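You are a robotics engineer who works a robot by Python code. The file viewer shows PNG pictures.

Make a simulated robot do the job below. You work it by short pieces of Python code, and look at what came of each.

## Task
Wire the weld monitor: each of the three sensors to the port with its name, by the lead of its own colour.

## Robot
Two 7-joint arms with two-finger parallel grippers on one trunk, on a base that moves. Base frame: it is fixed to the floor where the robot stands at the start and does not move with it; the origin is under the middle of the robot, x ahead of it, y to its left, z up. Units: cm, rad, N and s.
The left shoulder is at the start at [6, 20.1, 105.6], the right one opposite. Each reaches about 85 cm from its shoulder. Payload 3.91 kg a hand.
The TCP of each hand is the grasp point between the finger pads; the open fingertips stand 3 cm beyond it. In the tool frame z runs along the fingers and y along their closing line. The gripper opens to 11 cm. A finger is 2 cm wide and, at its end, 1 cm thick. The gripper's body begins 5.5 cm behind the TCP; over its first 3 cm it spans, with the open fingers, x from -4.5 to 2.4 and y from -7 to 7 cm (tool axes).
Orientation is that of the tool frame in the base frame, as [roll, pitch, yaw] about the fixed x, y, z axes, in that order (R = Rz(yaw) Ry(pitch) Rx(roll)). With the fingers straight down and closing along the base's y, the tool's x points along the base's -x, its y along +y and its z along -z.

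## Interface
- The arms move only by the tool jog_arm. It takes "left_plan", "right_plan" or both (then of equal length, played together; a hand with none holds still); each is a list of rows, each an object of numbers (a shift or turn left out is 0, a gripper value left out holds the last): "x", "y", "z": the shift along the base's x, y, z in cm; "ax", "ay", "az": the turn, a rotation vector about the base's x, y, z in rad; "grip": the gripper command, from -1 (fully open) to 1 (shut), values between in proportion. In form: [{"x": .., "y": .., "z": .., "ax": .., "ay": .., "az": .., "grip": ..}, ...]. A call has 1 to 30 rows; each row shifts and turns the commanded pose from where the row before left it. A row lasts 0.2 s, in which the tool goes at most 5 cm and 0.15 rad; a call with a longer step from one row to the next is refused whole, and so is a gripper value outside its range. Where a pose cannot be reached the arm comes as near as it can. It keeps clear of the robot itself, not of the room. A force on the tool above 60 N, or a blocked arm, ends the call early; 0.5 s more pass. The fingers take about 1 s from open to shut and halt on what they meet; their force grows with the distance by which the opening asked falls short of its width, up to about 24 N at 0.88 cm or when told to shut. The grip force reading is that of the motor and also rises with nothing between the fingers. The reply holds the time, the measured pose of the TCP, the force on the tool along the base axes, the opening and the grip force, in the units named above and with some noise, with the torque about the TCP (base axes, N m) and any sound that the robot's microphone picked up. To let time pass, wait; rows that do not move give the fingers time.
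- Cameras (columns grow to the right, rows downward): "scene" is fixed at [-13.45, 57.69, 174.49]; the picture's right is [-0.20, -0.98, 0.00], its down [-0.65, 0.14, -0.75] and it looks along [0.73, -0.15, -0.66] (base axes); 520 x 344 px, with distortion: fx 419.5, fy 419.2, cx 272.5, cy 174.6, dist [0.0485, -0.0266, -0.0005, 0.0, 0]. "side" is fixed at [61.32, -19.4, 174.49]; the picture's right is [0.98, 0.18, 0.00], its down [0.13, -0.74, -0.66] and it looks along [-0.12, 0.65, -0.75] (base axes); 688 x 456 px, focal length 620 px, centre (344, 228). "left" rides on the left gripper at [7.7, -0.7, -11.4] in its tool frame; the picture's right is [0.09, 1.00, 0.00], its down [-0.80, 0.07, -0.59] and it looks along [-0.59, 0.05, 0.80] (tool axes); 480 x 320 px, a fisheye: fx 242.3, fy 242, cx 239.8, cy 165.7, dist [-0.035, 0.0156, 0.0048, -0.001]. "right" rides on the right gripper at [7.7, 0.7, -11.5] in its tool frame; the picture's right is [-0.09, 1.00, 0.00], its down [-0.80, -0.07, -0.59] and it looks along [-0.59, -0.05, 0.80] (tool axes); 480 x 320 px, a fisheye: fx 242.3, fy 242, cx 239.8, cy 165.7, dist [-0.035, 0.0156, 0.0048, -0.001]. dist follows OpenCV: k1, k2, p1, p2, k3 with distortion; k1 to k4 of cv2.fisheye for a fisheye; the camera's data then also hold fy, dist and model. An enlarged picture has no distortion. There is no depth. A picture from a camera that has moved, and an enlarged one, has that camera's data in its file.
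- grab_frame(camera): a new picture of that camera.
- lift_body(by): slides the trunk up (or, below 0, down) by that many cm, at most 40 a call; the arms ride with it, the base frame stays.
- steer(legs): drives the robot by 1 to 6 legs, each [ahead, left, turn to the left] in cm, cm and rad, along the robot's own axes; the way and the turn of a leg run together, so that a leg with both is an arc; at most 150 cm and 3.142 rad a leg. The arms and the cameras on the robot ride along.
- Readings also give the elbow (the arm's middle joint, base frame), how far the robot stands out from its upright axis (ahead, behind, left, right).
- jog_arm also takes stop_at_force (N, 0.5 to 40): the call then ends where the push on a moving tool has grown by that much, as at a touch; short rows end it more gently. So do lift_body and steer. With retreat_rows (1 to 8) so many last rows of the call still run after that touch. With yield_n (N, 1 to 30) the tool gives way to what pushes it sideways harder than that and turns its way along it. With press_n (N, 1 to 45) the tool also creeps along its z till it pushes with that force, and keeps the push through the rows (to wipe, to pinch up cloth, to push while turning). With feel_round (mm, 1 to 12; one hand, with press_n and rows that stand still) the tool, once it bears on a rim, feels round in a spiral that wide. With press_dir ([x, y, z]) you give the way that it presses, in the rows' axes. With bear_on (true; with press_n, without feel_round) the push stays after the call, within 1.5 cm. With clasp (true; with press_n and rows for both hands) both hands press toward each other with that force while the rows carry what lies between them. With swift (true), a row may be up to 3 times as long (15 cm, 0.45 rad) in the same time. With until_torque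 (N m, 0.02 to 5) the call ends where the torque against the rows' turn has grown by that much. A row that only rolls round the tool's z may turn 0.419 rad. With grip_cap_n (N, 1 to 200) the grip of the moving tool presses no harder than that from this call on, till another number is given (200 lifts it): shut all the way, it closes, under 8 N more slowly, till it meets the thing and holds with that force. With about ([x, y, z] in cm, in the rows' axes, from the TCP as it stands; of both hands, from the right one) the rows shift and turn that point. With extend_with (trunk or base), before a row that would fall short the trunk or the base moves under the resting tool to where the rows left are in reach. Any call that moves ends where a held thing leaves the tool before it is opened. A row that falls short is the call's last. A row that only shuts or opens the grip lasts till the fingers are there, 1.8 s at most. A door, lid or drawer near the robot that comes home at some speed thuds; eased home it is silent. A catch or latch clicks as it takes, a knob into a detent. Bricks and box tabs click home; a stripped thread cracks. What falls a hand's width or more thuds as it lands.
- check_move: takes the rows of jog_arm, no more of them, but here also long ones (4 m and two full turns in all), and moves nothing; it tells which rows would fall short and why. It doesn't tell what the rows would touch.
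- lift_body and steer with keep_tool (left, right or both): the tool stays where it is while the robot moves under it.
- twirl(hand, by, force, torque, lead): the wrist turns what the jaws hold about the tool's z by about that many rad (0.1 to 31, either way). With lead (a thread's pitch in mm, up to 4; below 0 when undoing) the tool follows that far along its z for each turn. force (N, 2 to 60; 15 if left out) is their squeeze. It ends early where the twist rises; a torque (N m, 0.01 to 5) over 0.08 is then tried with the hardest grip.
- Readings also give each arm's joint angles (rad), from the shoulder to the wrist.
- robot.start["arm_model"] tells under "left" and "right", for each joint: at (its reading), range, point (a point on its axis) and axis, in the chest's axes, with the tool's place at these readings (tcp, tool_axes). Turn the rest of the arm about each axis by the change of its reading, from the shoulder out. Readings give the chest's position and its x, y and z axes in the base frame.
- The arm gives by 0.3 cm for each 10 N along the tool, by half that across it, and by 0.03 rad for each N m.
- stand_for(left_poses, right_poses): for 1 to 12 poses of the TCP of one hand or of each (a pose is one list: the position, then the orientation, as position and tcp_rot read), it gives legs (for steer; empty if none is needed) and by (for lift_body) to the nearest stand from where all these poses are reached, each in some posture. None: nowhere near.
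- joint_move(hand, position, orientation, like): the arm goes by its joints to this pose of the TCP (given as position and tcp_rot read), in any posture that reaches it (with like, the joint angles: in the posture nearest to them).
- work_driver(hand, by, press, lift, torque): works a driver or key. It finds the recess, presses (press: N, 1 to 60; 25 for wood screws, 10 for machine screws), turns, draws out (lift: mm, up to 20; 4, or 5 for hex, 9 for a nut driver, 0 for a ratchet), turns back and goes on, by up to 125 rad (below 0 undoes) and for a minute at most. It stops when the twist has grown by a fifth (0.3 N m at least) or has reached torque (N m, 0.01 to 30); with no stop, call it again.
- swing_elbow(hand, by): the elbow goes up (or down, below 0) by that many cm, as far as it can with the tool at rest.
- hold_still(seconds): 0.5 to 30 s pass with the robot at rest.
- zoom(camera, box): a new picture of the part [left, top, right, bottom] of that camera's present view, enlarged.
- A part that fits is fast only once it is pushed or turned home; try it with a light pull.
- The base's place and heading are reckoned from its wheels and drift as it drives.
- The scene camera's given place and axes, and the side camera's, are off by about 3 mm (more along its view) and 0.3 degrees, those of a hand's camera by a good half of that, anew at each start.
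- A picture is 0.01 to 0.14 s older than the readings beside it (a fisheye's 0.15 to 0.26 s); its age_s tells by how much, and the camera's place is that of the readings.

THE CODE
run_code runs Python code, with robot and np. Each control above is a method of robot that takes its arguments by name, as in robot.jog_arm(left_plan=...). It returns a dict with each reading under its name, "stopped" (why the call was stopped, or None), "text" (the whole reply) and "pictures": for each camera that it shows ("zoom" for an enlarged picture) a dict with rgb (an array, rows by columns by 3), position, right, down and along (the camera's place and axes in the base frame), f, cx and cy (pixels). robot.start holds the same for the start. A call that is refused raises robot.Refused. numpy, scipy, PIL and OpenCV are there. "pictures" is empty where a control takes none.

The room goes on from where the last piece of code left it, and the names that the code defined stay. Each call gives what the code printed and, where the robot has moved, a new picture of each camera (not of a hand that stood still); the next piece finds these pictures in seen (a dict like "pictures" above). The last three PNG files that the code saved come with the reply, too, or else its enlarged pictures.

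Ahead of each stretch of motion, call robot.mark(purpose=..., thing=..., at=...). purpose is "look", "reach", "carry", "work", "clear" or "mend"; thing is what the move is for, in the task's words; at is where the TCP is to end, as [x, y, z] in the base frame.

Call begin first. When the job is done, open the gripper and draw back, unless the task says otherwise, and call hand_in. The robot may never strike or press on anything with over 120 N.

Request:
begin()

```text
The code runs in /workdir/runs/start0.
clock: 0.0
left_position: [24.12, 29.01, 130.07]
left_tcp_rot: [-3.141, 0.001, 3.141]
left_contact_force: [-0.2, -0.4, -0.1]
left_torque: [-0.02, 0.01, 0.0]
left_grip_width: 11.04
left_gripper_force: 0.0
left_joint angles: [0.951, -0.466, 0.653, 1.422, -0.059, 1.979, -0.361]
left_elbow: [-2.99, 19.04, 138.32]
right_position: [30.59, 3.86, 120.96]
right_tcp_rot: [3.141, 0.0, 3.141]
right_contact_force: [-0.2, 0.2, 0.1]
right_torque: [-0.03, -0.01, 0.0]
right_grip_width: 10.99
right_gripper_force: 0.1
right_joint angles: [-1.065, 0.363, -0.152, 1.407, -0.157, 1.655, 0.925]
right_elbow: [11.65, -20.98, 138.78]
trunk travel left (down, up): [-50.0, 9.0]
robot x, y, heading: [-0.1, -0.01, 0.002]
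stands out: [35.9, 28.7, 36.1, 29.5]
chest position: [0.06, 0.08, 105.62]
chest axes: [[1.0, 0.0, -0.0007], [0.0, 1.0, -0.0005], [0.0007, 0.0005, 1.0]]
at 0 s; pictures: scene, right, left, side
```

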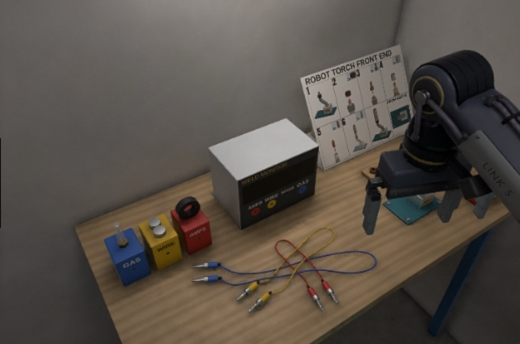

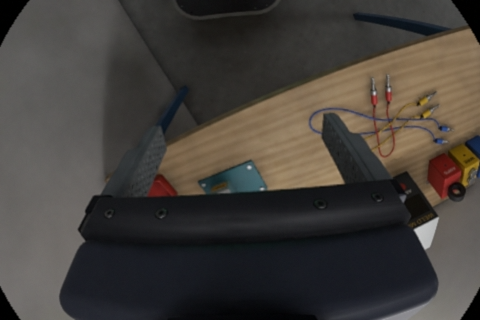

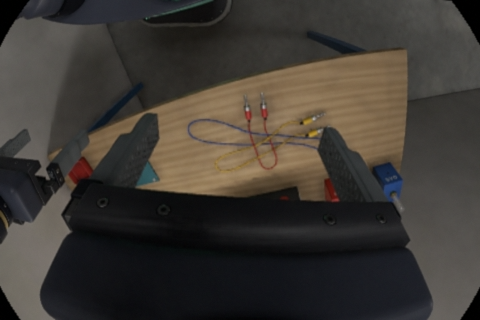

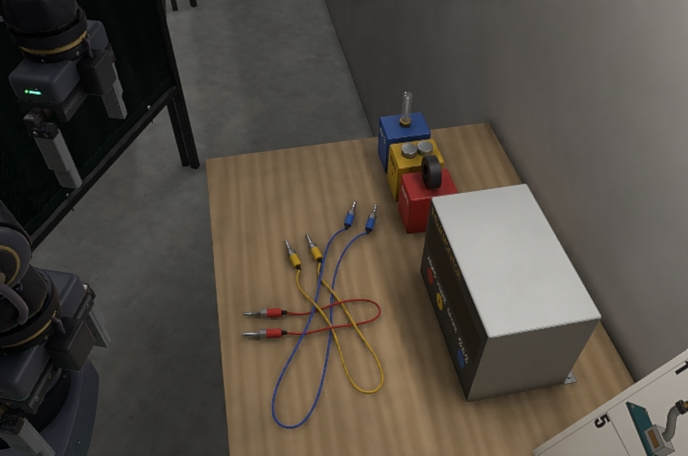

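```python
from PIL import Image
import json
print(robot.start.keys())
for k,v in robot.start['pictures'].items():
    print(k,{a:(b if a!='rgb' else b.shape) for a,b in v.items()})
print(robot.start['arm_model'])
z1=robot.zoom(camera='scene',box=[230,150,330,230])
z2=robot.zoom(camera='scene',box=[95,185,225,295])
z3=robot.zoom(camera='scene',box=[180,215,390,325])
print(z1.keys()); print(z1['text'])
print({a:(b if a!='rgb' else b.shape) for a,b in z1['pictures']['zoom'].items()})
```

```text
dict_keys(['stopped', 'text', 'clock', 'left_position', 'left_tcp_rot', 'left_contact_force', 'left_torque', 'left_grip_width', 'left_gripper_force', 'left_joint angles', 'left_elbow', 'right_position', 'right_tcp_rot', 'right_contact_force', 'right_torque', 'right_grip_width', 'right_gripper_force', 'right_joint angles', 'right_elbow', 'trunk travel left (down, up)', 'robot x, y, heading', 'stands out', 'chest position', 'chest axes', 'pictures', 'arm_model'])
scene {'position': array([-13.45,  57.69, 174.49]), 'right': array([-0.2041, -0.979 ,  0.    ]), 'down': array([-0.6503,  0.1355, -0.7475]), 'along': array([ 0.7318, -0.1525, -0.6643]), 'f': 419.5, 'cx': 272.5, 'cy': 174.6, 'fy': 419.2, 'dist': array([ 0.0485, -0.0266, -0.0005,  0.    ,  0.    ]), 'model': 'radial', 'age_s': 0.029, 'rgb': (344, 520, 3)}
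right {'position': array([ 23.05,   4.53, 132.44]), 'right': array([ 8.780e-02,  9.961e-01, -8.000e-04]), 'down': array([ 0.8024, -0.0703,  0.5926]), 'along': array([ 0.5903, -0.0527, -0.8055]), 'f': 242.3, 'cx': 239.8, 'cy': 165.7, 'fy': 242.0, 'dist': array([-0.035 ,  0.0156,  0.0048, -0.001 ]), 'model': 'fisheye', 'age_s': 0.199, 'rgb': (320, 480, 3)}
left {'position': array([ 16.4 ,  28.49, 141.53]), 'right': array([-0.0885,  0.9961,  0.0011]), 'down': array([0.8014, 0.0706, 0.5939]), 'along': array([ 0.5915,  0.0535, -0.8045]), 'f': 242.3, 'cx': 239.8, 'cy': 165.7, 'fy': 242.0, 'dist': array([-0.035 ,  0.0156,  0.0048, -0.001 ]), 'model': 'fisheye', 'age_s': 0.208, 'rgb': (320, 480, 3)}
side {'position': array([ 61.32, -19.4 , 174.49]), 'right': array([0.9842, 0.1772, 0.    ]), 'down': array([ 0.1324, -0.7355, -0.6645]), 'along': array([-0.1178,  0.654 , -0.7473]), 'f': 620.0, 'cx': 344.0, 'cy': 228.0, 'age_s': 0.022, 'rgb': (456, 688, 3)}
{'left': {'at': [0.95033, -0.46565, 0.65258, 1.42262, -0.05864, 1.97973, -0.36111], 'range': [[-2.25147, 2.25147], [-1.46608, 2.05949], [-2.56563, 2.56563], [0.03491, 2.6529], [-2.86234, 2.86234], [-2.00713, 2.00713], [-3.00197, 3.00197]], 'point': [[5.94, 14.58, -15.08], [5.92, 20.09, 0.04], [3.27, 19.71, 9.82], [-2.92, 18.83, 32.63], [5.64, 22.06, 36.61], [23.85, 28.94, 45.07], [23.85, 28.94, 38.07]], 'axis': [[-0.0007, 0.3424, 0.9396], [-0.8135, 0.5462, -0.1997], [0.2618, 0.0373, -0.9644], [-0.3309, 0.9421, -0.0534], [-0.8581, -0.324, -0.3985], [-0.3533, 0.9355, 0.0003], [-0.0007, -0.0006, 1.0]], 'slides': [False, False, False, False, False, False, False], 'tcp': [23.86, 28.95, 24.57], 'tool_axes': [[-1.0, 0.0, -0.0007], [0.0, 1.0, 0.0006], [0.0007, 0.0006, -1.0]]}, 'right': {'at': [-1.065, 0.36373, -0.15115, 1.40656, -0.15725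, 1.65475, 0.92502], 'range': [[-2.25147, 2.25147], [-1.46608, 2.05949], [-2.56563, 2.56563], [0.03491, 2.6529], [-2.86234, 2.86234], [-2.00713, 2.00713], [-3.00197, 3.00197]], 'point': [[5.94, -14.67, -15.1], [5.92, -20.19, 0.02], [7.67, -20.48, 10.0], [11.73, -21.16, 33.3], [17.71, -13.22, 34.15], [30.44, 3.67, 35.94], [30.44, 3.67, 28.94]], 'axis': [[0.0007, 0.3434, -0.9392], [-0.8749, 0.4551, 0.1658], [0.1717, -0.0286, 0.9848], [-0.7968, 0.5839, 0.1559], [0.5997, 0.7957, 0.0847], [-0.7986, 0.6019, -0.0002], [0.0007, 0.0006, -1.0]], 'slides': [False, False, False, False, False, False, False], 'tcp': [30.45, 3.68, 15.44], 'tool_axes': [[-1.0, 0.0001, -0.0007], [0.0001, 1.0, 0.0005], [0.0007, 0.0006, -1.0]]}}
dict_keys(['stopped', 'text', '4.33 times; it has an f, cx and cy of its own', 'pictures'])
4.33 times; it has an f, cx and cy of its own
{'position': array([-13.45,  57.69, 174.49]), 'right': array([-0.2041, -0.979 ,  0.    ]), 'down': array([-0.6503,  0.1355, -0.7475]), 'along': array([ 0.7318, -0.1525, -0.6643]), 'f': 1817.8, 'cx': 227.4, 'cy': 106.5, 'age_s': 0.029, 'rgb': (347, 520, 3)}
at 0 s; pictures: 002_zoom.png, 003_zoom.png, 004_zoom.png
```

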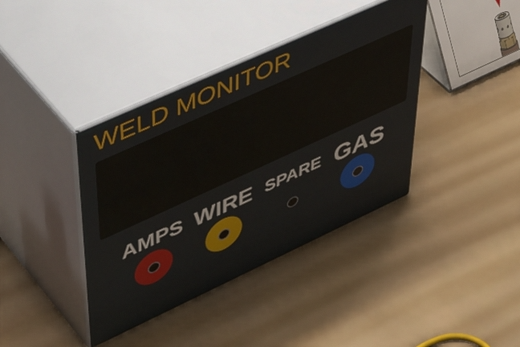

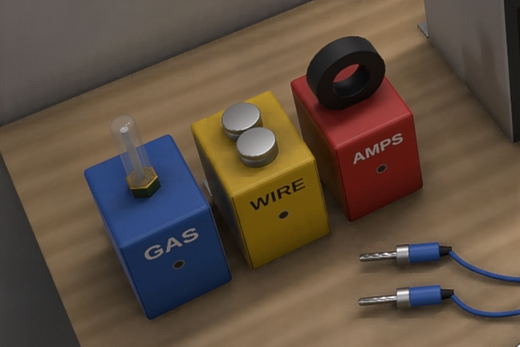

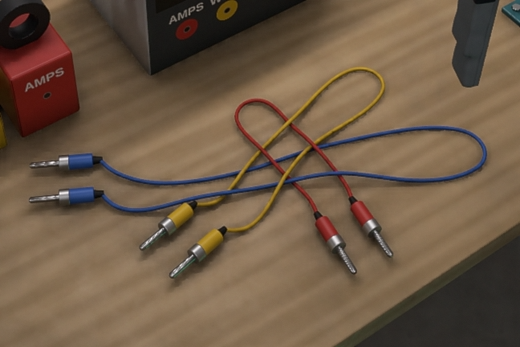

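```python
import cv2, os
os.makedirs('p',exist_ok=True)
Z={}
def zm(name,cam,box,save=True,sc=2):
    r=robot.zoom(camera=cam,box=box); p=r['pictures']['zoom']; Z[name]=p
    if save:
        im=Image.fromarray(p['rgb']); im=im.resize((im.width*sc,im.height*sc),Image.LANCZOS); im.save(f'p/{name}.png')
    return p
def show(p,name,sc=2,crop=None):
    im=Image.fromarray(p['rgb'])
    if crop: im=im.crop(crop)
    im=im.resize((int(im.width*sc),int(im.height*sc)),Image.LANCZOS); im.save(f'p/{name}.png')
zm('side_sens','side',[360,80,480,240])
zm('side_mon','side',[390,220,540,410])
zm('side_plugs','side',[230,190,400,350])
for k in Z: print(k,Z[k]['rgb'].shape,Z[k]['f'],Z[k]['cx'],Z[k]['cy'])
```

```text
side_sens (456, 688, 3) 1766.9 127.4 421.8
side_mon (456, 688, 3) 1487.9 53.6 19.2
side_plugs (456, 688, 3) 1766.9 426.6 108.3
at 0 s; pictures: side_sens.png, side_mon.png, side_plugs.png
```

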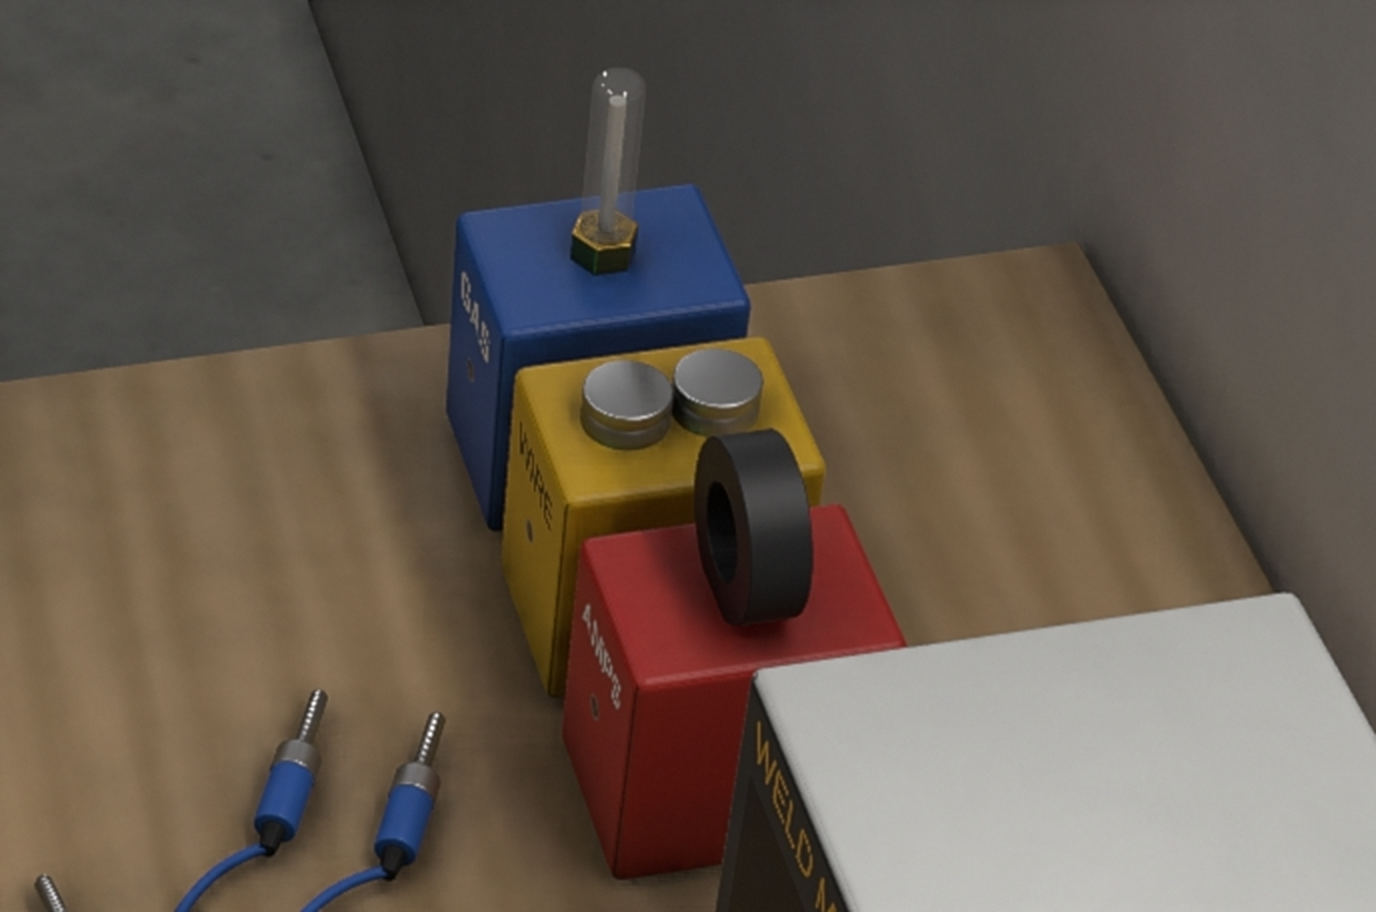

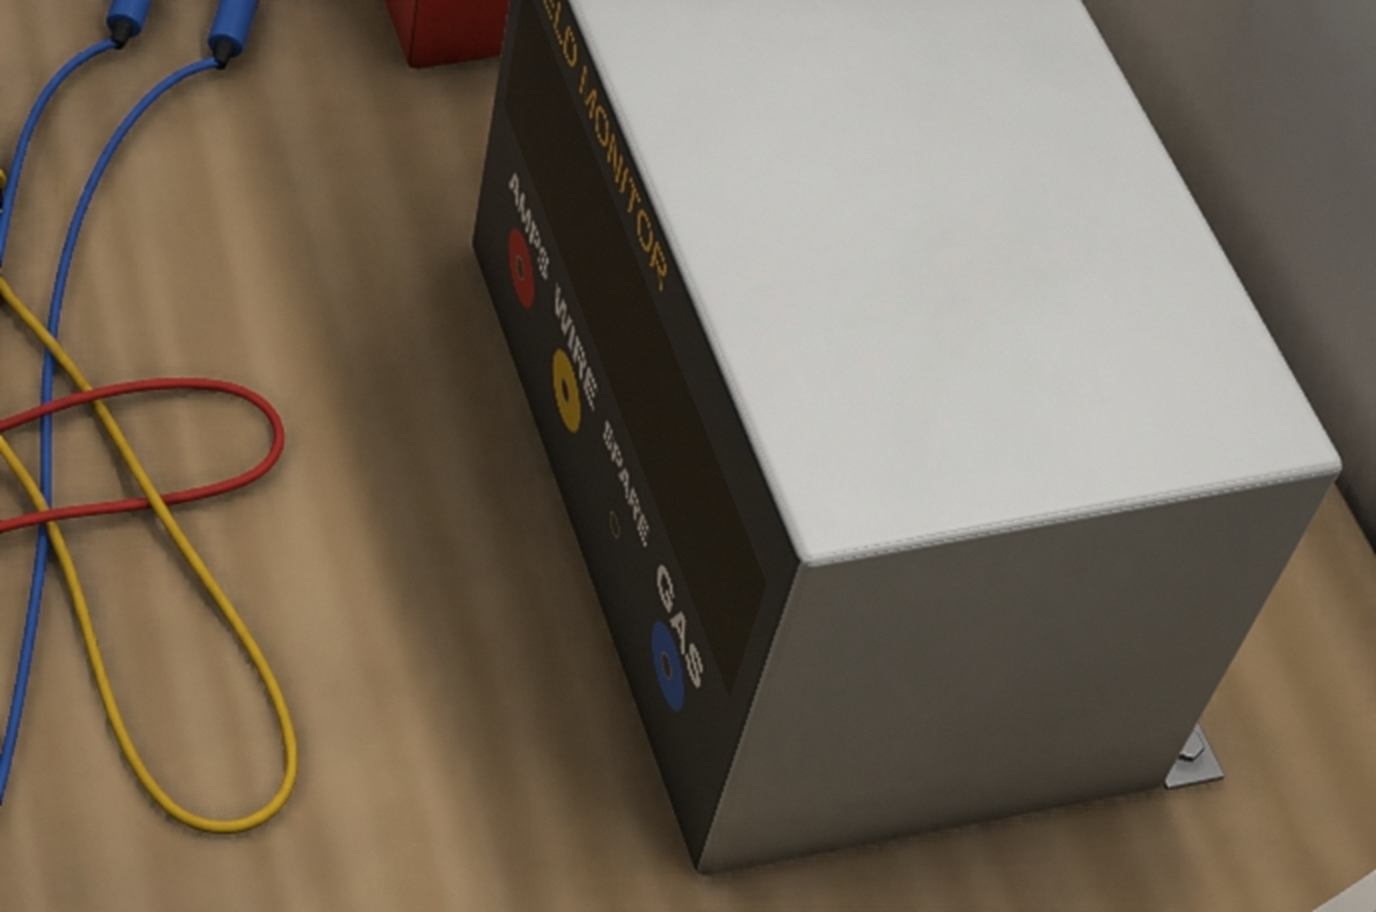

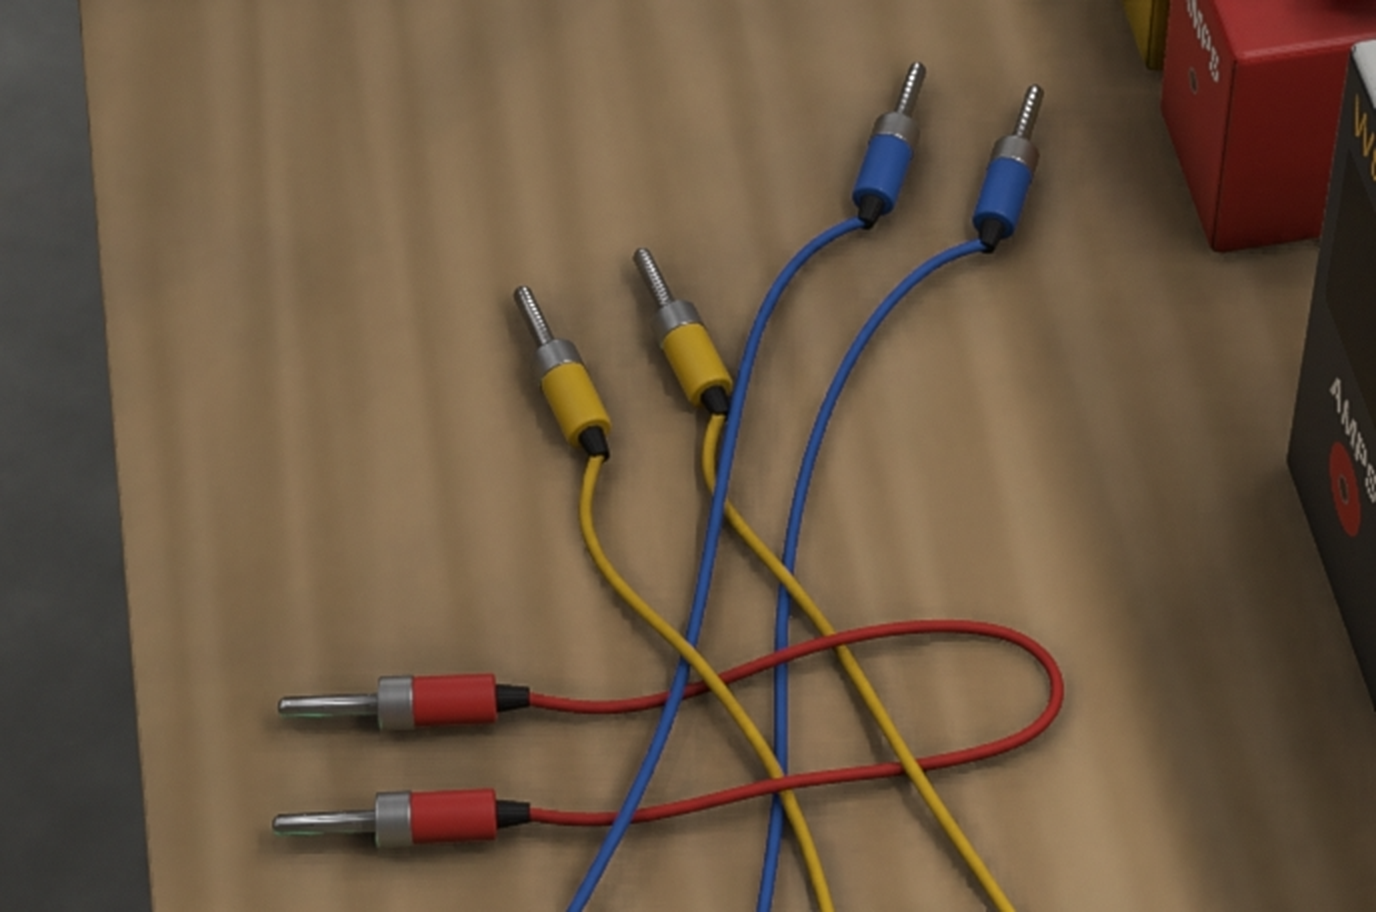

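```python
zm('sc_sens','scene',[100,205,220,285],sc=2.6) if False else None
def zm(name,cam,box,save=True,sc=2):
    r=robot.zoom(camera=cam,box=box); p=r['pictures']['zoom']; Z[name]=p
    if save: show(p,name,sc)
    return p
zm('sc_sens','scene',[100,195,235,290],sc=2.5)
zm('sc_mon','scene',[205,115,330,235],sc=2.5)
zm('sc_plugs','scene',[225,255,345,320],sc=2.5)
for k in Z: print(k,Z[k]['rgb'].shape,Z[k]['f'],Z[k]['cx'],Z[k]['cy'])
```

```text
side_sens (456, 688, 3) 1766.9 127.4 421.8
side_mon (456, 688, 3) 1487.9 53.6 19.2
side_plugs (456, 688, 3) 1766.9 426.6 108.3
sc_sens (347, 520, 3) 1533.7 641.2 -74.2
sc_mon (347, 520, 3) 1212.8 274.3 172.0
sc_plugs (347, 520, 3) 1822.9 205.7 -315.8
at 0 s; pictures: sc_sens.png, sc_mon.png, sc_plugs.png
```

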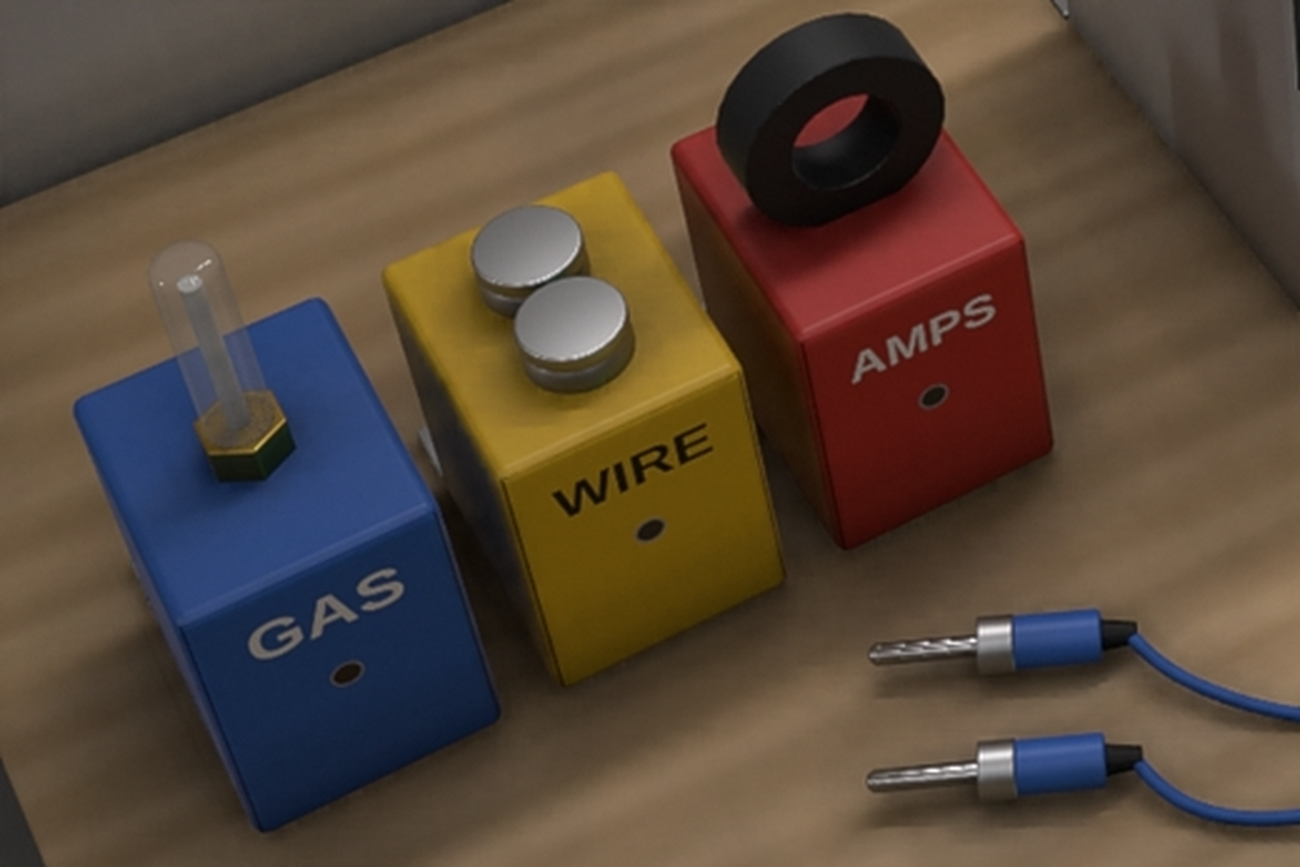

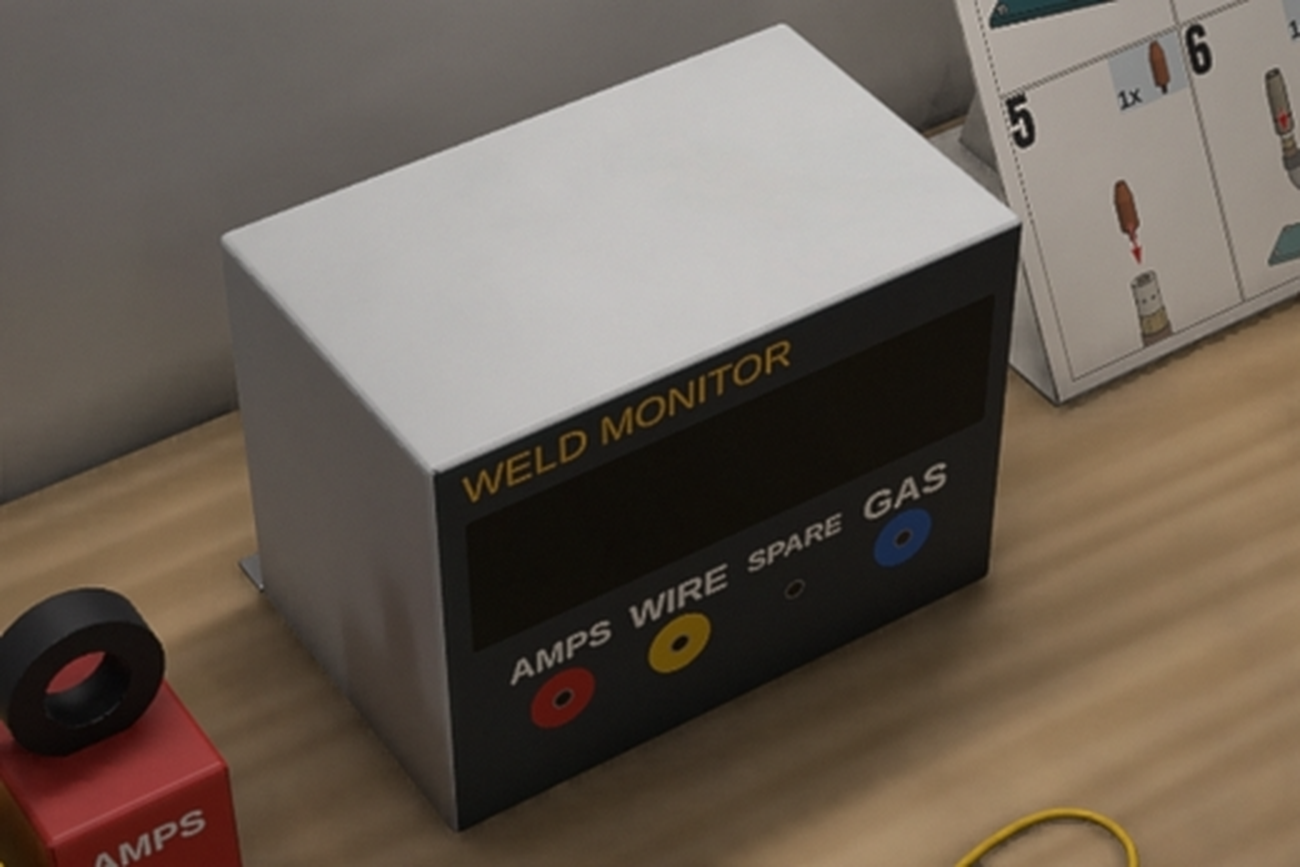

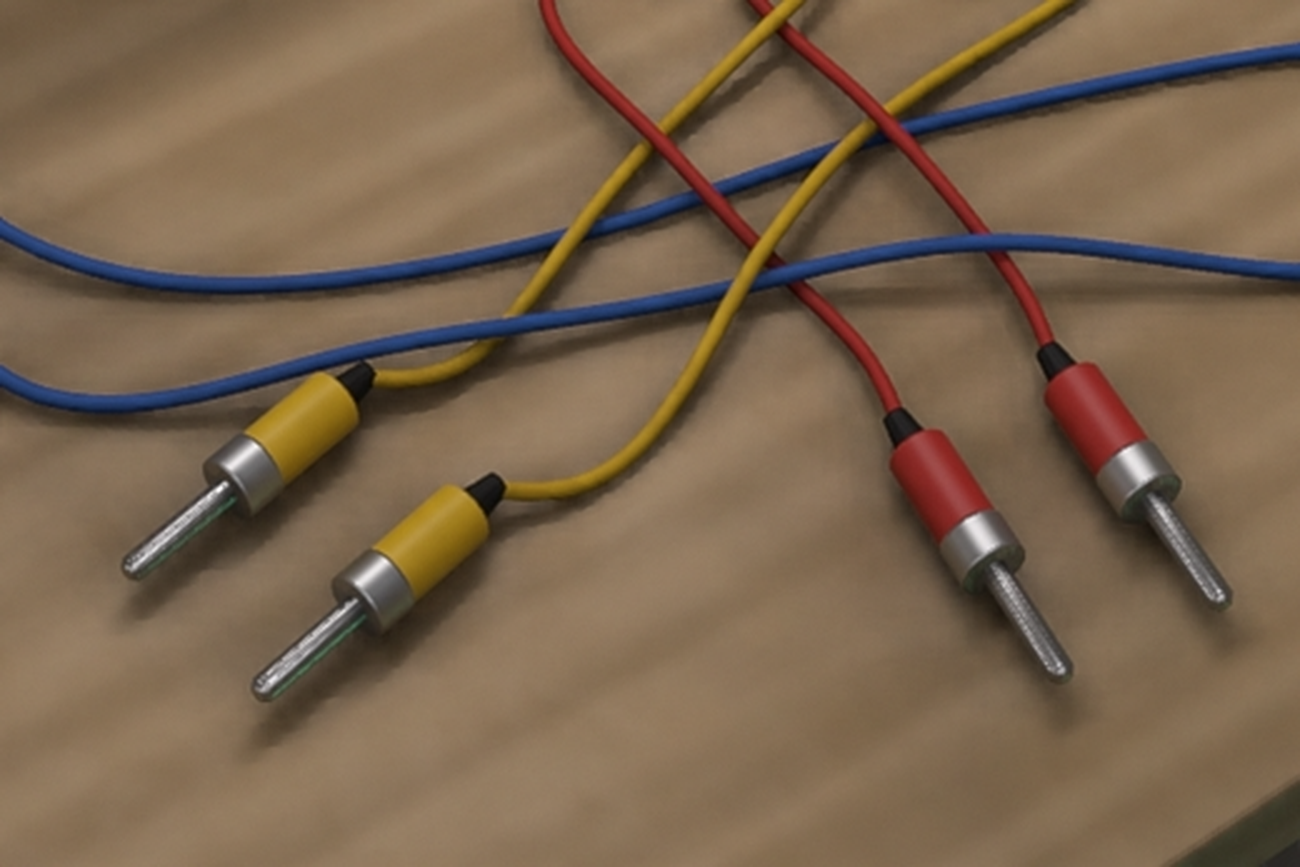

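```python
from scipy.optimize import least_squares
from scipy.spatial.transform import Rotation as Rot
np.set_printoptions(precision=2,suppress=True,linewidth=160)
def axes(p):
    M=np.array([p['right'],p['down'],p['along']],float).T
    U,S,V=np.linalg.svd(M); return U@V
def ray(p,u,v):
    f=p['f']; fy=p.get('fy',f)
    x=(u-p['cx'])/f; y=(v-p['cy'])/fy
    m=p.get('model')
    if m=='fisheye':
        k=p['dist']; rd=np.hypot(x,y); t=rd
        for i in range(30): t=rd/(1+k[0]*t**2+k[1]*t**4+k[2]*t**6+k[3]*t**8)
        d=np.array([np.sin(t)*x/max(rd,1e-9),np.sin(t)*y/max(rd,1e-9),np.cos(t)])
    elif m=='radial':
        q=cv2.undistortPoints(np.array([[[x,y]]],float),np.eye(3),np.array(p['dist'],float))[0,0]; d=np.array([q[0],q[1],1])
    else: d=np.array([x,y,1.])
    d=axes(p)@d; return np.array(p['position'],float),d/np.linalg.norm(d)
def proj(p,X):
    X=np.atleast_2d(X); c=(X-p['position'])@axes(p); f=p['f']; fy=p.get('fy',f); m=p.get('model')
    if m=='fisheye':
        k=p['dist']; r=np.hypot(c[:,0],c[:,1]); t=np.arctan2(r,c[:,2]); rd=t*(1+k[0]*t**2+k[1]*t**4+k[2]*t**6+k[3]*t**8)
        x=c[:,0]/r*rd; y=c[:,1]/r*rd
    else:
        x=c[:,0]/c[:,2]; y=c[:,1]/c[:,2]
        if m=='radial':
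            k=p['dist']; r2=x*x+y*y; s=1+k[0]*r2+k[1]*r2**2
            x,y=x*s+2*k[2]*x*y+k[3]*(r2+2*x*x), y*s+k[2]*(r2+2*y*y)+2*k[3]*x*y
    return np.c_[x*f+p['cx'],y*fy+p['cy']]
def tri(rays):
    A=np.zeros((3,3)); b=np.zeros(3)
    for o,d in rays:
        P=np.eye(3)-np.outer(d,d); A+=P; b+=P@o
    X=np.linalg.solve(A,b)
    return X,[float(np.linalg.norm(np.cross(X-o,d))) for o,d in rays]
def R_(name,u,v,sc): return ray(Z[name],u/sc,v/sc)
def onz(r,z): o,d=r; return o+d*(z-o[2])/d[2]
obs={
'sGAS':[('sc_sens',346,673,2.5),('side_sens',470,371,2)],
'sWIRE':[('sc_sens',650,530,2.5),('side_sens',530,531,2)],
'sAMPS':[('sc_sens',933,396,2.5),('side_sens',595,707,2)],
'mAMPS':[('sc_mon',563,697,2.5),('side_mon',521,268,2)],
'mWIRE':[('sc_mon',680,643,2.5),('side_mon',566,390,2)],
'mSP':[('sc_mon',794,589,2.5),('side_mon',615,525,2)],
'mGAS':[('sc_mon',903,538,2.5),('side_mon',667,666,2)],
'mon_bl':[('sc_mon',458,831,2.5),('side_mon',473,245,2)],
'mon_br':[('sc_mon',987,576,2.5),('side_mon',700,873,2)],
'mon_tr':[('sc_mon',1021,220,2.5),('side_mon',806,562,2)],
'mon_tl':[('sc_mon',436,470,2.5),('side_sens',755,675,2)],
'mon_tlb':[('sc_mon',222,237,2.5),('side_sens',1296,594,2)],
'mon_trb':[('sc_mon',783,24,2.5),('side_mon',1340,466,2)],
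'amps_br':[('sc_sens',1053,447,2.5),('side_sens',617,877,2)],
'amps_bl':[('sc_sens',845,549,2.5),('side_sens',564,737,2)],
'amps_tr':[('sc_sens',1022,236,2.5),('side_sens',636,684,2)],
'gas_bl':[('sc_sens',262,832,2.5),('side_sens',447,410,2)],
'gas_br':[('sc_sens',500,714,2.5),('side_sens',490,527,2)],
'gas_tip':[('sc_sens',190,283,2.5),('side_sens',617,100,2)],
'B1tip':[('sc_sens',868,654,2.5),('side_plugs',1036,86,2)],
'B1end':[('sc_sens',1136,631,2.5),('side_plugs',989,246,2)],
'B2tip':[('sc_sens',866,782,2.5),('side_plugs',919,62,2)],
'B2end':[('sc_sens',1141,757,2.5),('side_plugs',867,222,2)],
'Y1tip':[('sc_plugs',126,573,2.5),('side_plugs',640,249,2)],
'Y1end':[('sc_plugs',370,371,2.5),('side_plugs',720,410,2)],
'Y2tip':[('sc_plugs',256,694,2.5),('side_plugs',520,287,2)],
'Y2end':[('sc_plugs',500,482,2.5),('side_plugs',599,452,2)],
'R1tip':[('sc_plugs',1064,678,2.5),('side_plugs',278,707,2)],
'R1end':[('sc_plugs',896,414,2.5),('side_plugs',529,697,2)],
'R2tip':[('sc_plugs',1224,604,2.5),('side_plugs',272,824,2)],
'R2end':[('sc_plugs',1048,349,2.5),('side_plugs',530,812,2)],
}
P={}
for k,o in obs.items():
    X,e=tri([R_(*a) for a in o]); P[k]=X; print(k,X,np.round(e,2))
for k in ['B1','B2','Y1','Y2','R1','R2']:
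    d=P[k+'tip']-P[k+'end']; print(k,np.linalg.norm(d),np.degrees(np.arctan2(d[1],d[0])),d)
```

```text
sGAS [51.85 77.49 91.09] [0.19 0.19]
sWIRE [55.01 69.63 91.04] [0.17 0.17]
sAMPS [58.17 61.77 90.97] [0.19 0.19]
mAMPS [64.54 45.99 90.82] [0.24 0.24]
mWIRE [66.5  41.08 90.76] [0.22 0.22]
mSP [68.53 36.07 90.67] [0.26 0.26]
mGAS [70.5  31.12 90.63] [0.26 0.26]
mon_bl [62.87 50.47 86.08] [0.26 0.26]
mon_br [72.47 26.73 85.75] [0.26 0.26]
mon_tr [ 72.55  26.7  104.43] [0.22 0.22]
mon_tl [ 62.9   50.36 104.77] [0.16 0.16]
mon_tlb [ 77.62  56.36 104.59] [0.07 0.07]
mon_trb [ 87.18  32.51 104.39] [0.2 0.2]
amps_br [59.61 58.72 86.23] [0.2 0.2]
amps_bl [57.13 64.86 86.17] [0.24 0.24]
amps_tr [59.51 58.69 95.43] [0.22 0.22]
gas_bl [50.77 80.62 86.37] [0.19 0.19]
gas_br [53.21 74.42 86.5 ] [0.18 0.18]
gas_tip [ 56.04  79.13 102.2 ] [0.09 0.09]
B1tip [52.75 64.4  87.  ] [0.21 0.21]
B1end [52.24 57.1  86.74] [0.19 0.19]
B2tip [48.6  64.74 87.04] [0.18 0.18]
B2end [48.09 57.44 86.73] [0.19 0.19]
Y1tip [41.02 54.73 87.01] [0.22 0.22]
Y1end [44.98 48.63 86.96] [0.24 0.24]
Y2tip [37.56 52.43 87.04] [0.25 0.25]
Y2end [41.59 46.34 86.94] [0.25 0.25]
R1tip [34.45 35.49 86.87] [0.36 0.36]
R1end [41.6  37.24 86.69] [0.32 0.32]
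R2tip [35.43 31.59 86.87] [0.37 0.37]
R2end [42.57 33.41 86.65] [0.33 0.33]
B1 7.3220456562689265 85.96022008815915 [0.52 7.3  0.26]
B2 7.321225009331816 85.99965438849232 [0.51 7.3  0.31]
Y1 7.274149661511412 122.97682895706886 [-3.96  6.1   0.04]
Y2 7.310530110357985 123.50628685014506 [-4.04  6.1   0.1 ]
R1 7.3605514828151515 -166.201008238316 [-7.15 -1.76  0.18]
R2 7.365696104899998 -165.723748630032 [-7.14 -1.82  0.22]
at 0 s; pictures: none, as the robot has not moved
```

```python
import time
YAW=np.radians(22.0)
U=np.array([np.cos(YAW),np.sin(YAW),0]); V=np.array([-np.sin(YAW),np.cos(YAW),0]); W=np.array([0,0,1.])
def tb(X): X=np.array(X); return np.stack([X@U,X@V,X@W],-1)
def bt(u,v,z): return u*U+v*V+z*W
for k in P: print(k,tb(P[k]))
def topview(p,name,z=86.4,u0=38,u1=85,v0=-12,v1=62,s=18,pts=None):
    uu=np.arange(u1,u0,-1/s); vv=np.arange(v1,v0,-1/s)
    X=uu[:,None,None]*U+vv[None,:,None]*V+z*W
    q=proj(p,X.reshape(-1,3)).reshape(len(uu),len(vv),2).astype(np.float32)-0.5
    im=cv2.remap(p['rgb'],q[...,0],q[...,1],cv2.INTER_CUBIC)
    im=np.ascontiguousarray(im)
    for u in range(int(np.ceil(u0/5)*5),int(u1),5):
        y=int((u1-u)*s); cv2.line(im,(0,y),(12,y),(255,255,255),1); cv2.putText(im,str(u),(14,y+4),0,0.45,(255,255,255),1)
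    for v in range(int(np.ceil(v0/5)*5),int(v1),5):
        x=int((v1-v)*s); cv2.line(im,(x,0),(x,12),(255,255,255),1); cv2.putText(im,str(v),(x-8,26),0,0.45,(255,255,255),1)
    if name: Image.fromarray(im).save(f'p/{name}.png')
    return im
zm('side_all','side',[200,150,480,440],save=False)
topview(Z['side_all'],'top0')
show(robot.start['pictures']['side'],'side0',2)
show(robot.start['pictures']['left'],'left0',2.5)
```

```text
sGAS [77.1  52.43 91.09]
sWIRE [77.09 43.95 91.04]
sAMPS [77.08 35.48 90.97]
mAMPS [77.07 18.47 90.82]
mWIRE [77.05 13.18 90.76]
mSP [77.05  7.77 90.67]
mGAS [77.03  2.45 90.63]
mon_bl [77.19 23.24 86.08]
mon_br [77.21 -2.36 85.75]
mon_tr [ 77.27  -2.42 104.43]
mon_tl [ 77.18  23.13 104.77]
mon_tlb [ 93.08  23.18 104.59]
mon_trb [ 93.01  -2.51 104.39]
amps_br [77.26 32.11 86.23]
amps_bl [77.27 38.74 86.17]
amps_tr [77.16 32.13 95.43]
gas_bl [77.27 55.73 86.37]
gas_br [77.22 49.07 86.5 ]
gas_tip [ 81.6   52.38 102.2 ]
B1tip [73.04 39.95 87.  ]
B1end [69.83 33.38 86.74]
B2tip [69.32 41.82 87.04]
B2end [66.11 35.24 86.73]
Y1tip [58.53 35.38 87.01]
Y1end [59.92 28.24 86.96]
Y2tip [54.46 34.54 87.04]
Y2end [55.92 27.38 86.94]
R1tip [45.24 20.   86.87]
R1end [52.52 18.95 86.69]
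R2tip [44.69 16.02 86.87]
R2end [51.98 15.03 86.65]
at 0 s; pictures: top0.png, side0.png, left0.png
```

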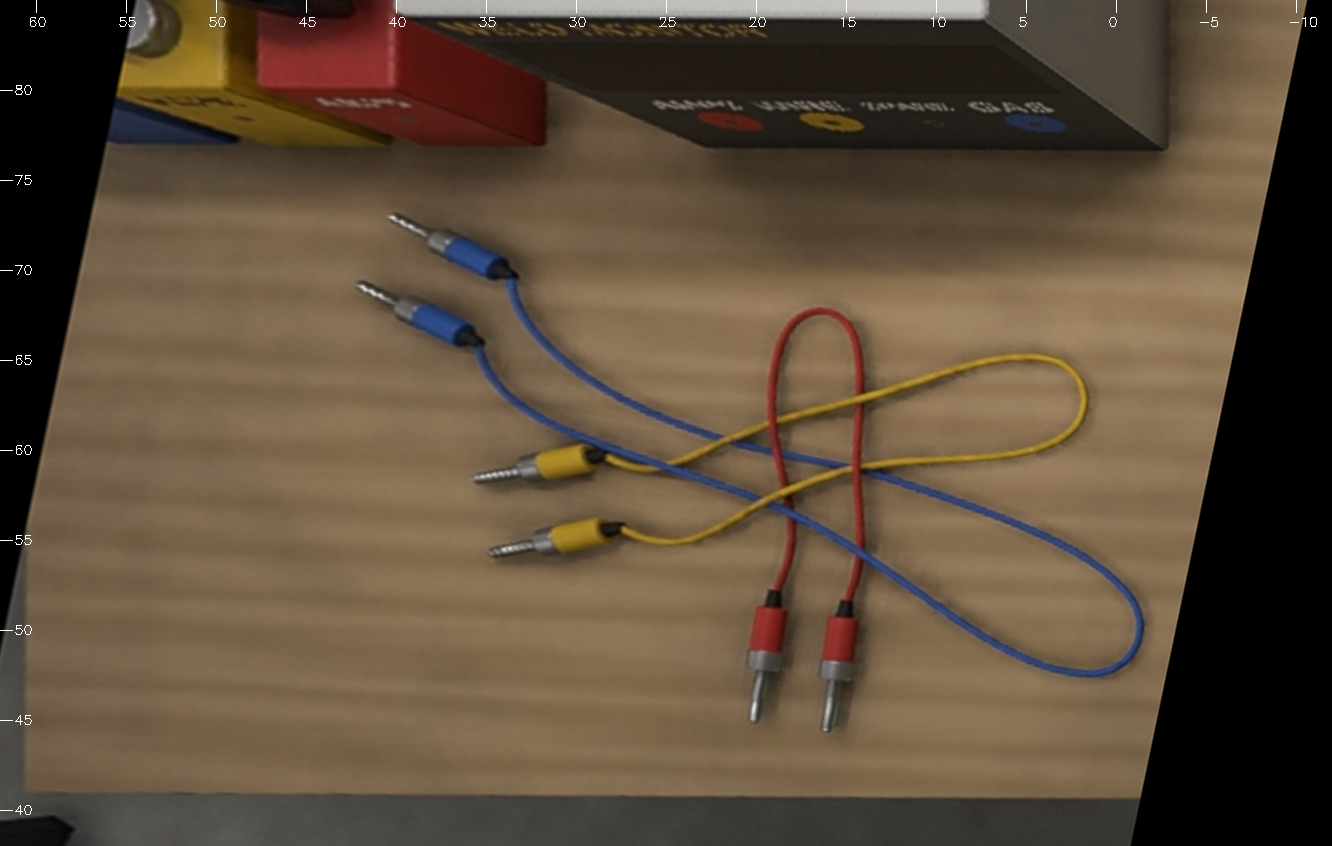

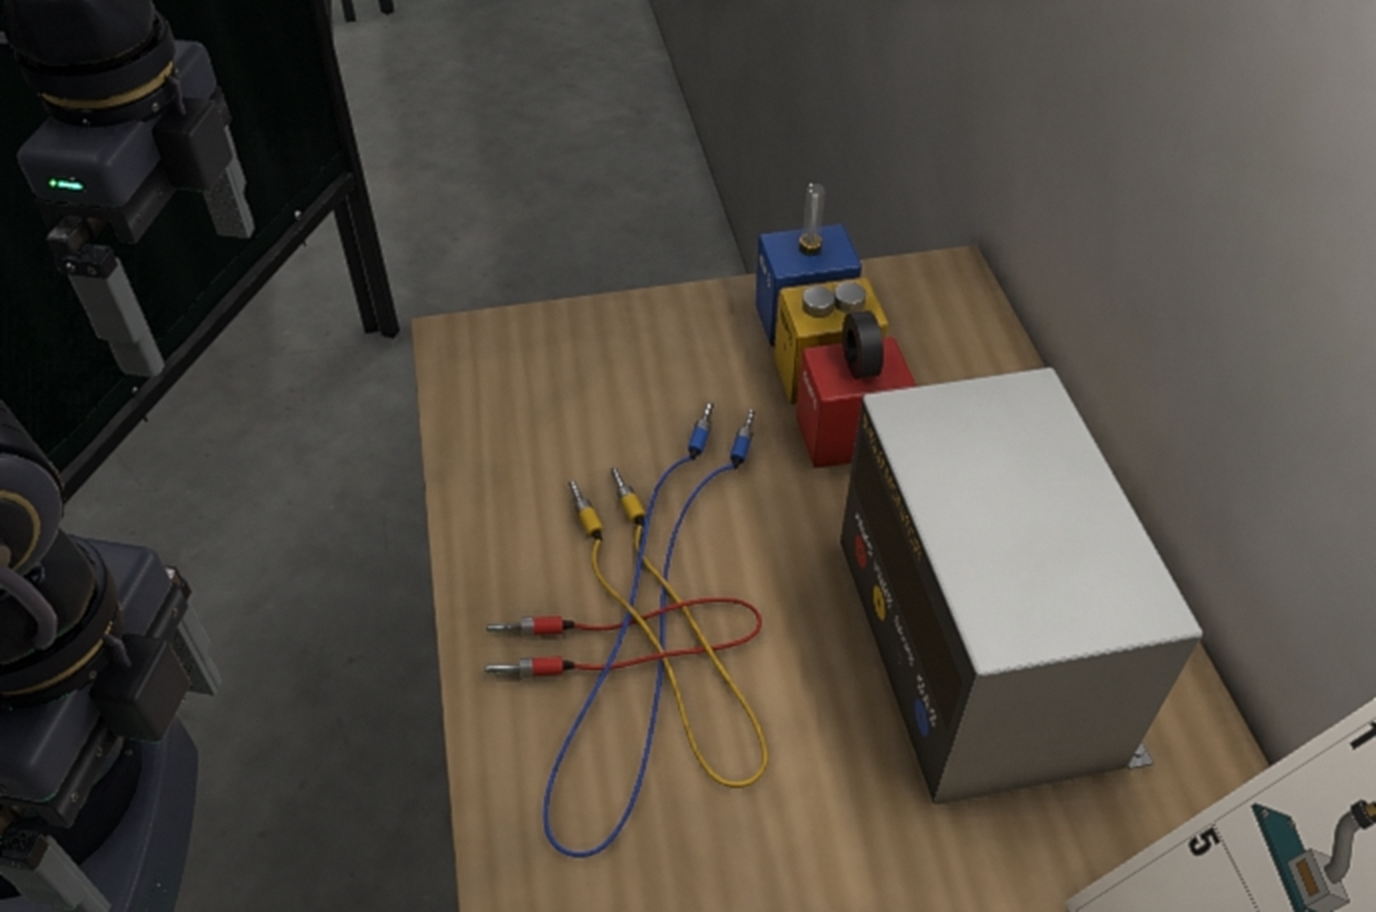

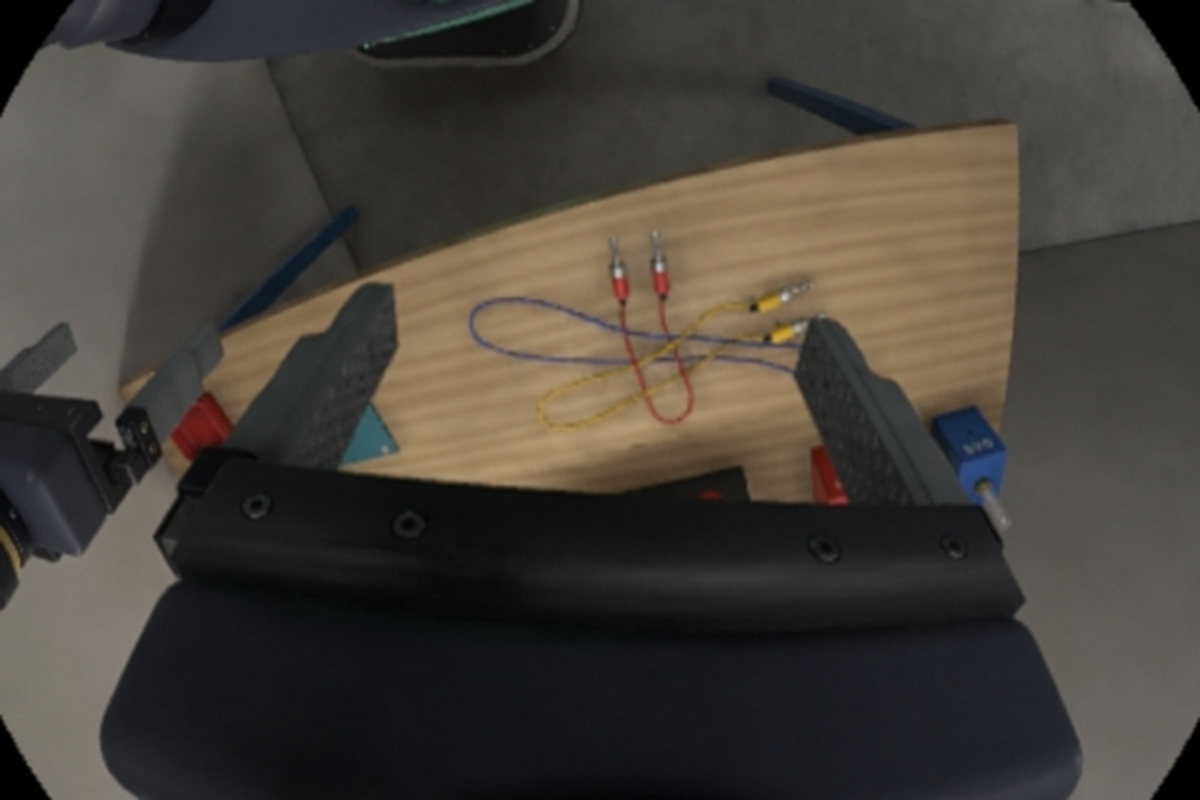

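```python
zm('side_x','side',[275,270,385,345],sc=2)
zm('sc_x','scene',[255,235,345,295],sc=2.5)
zm('side_f','side',[0,50,170,200],sc=2)
```

```text
at 0 s; pictures: side_x.png, sc_x.png, side_f.png
```

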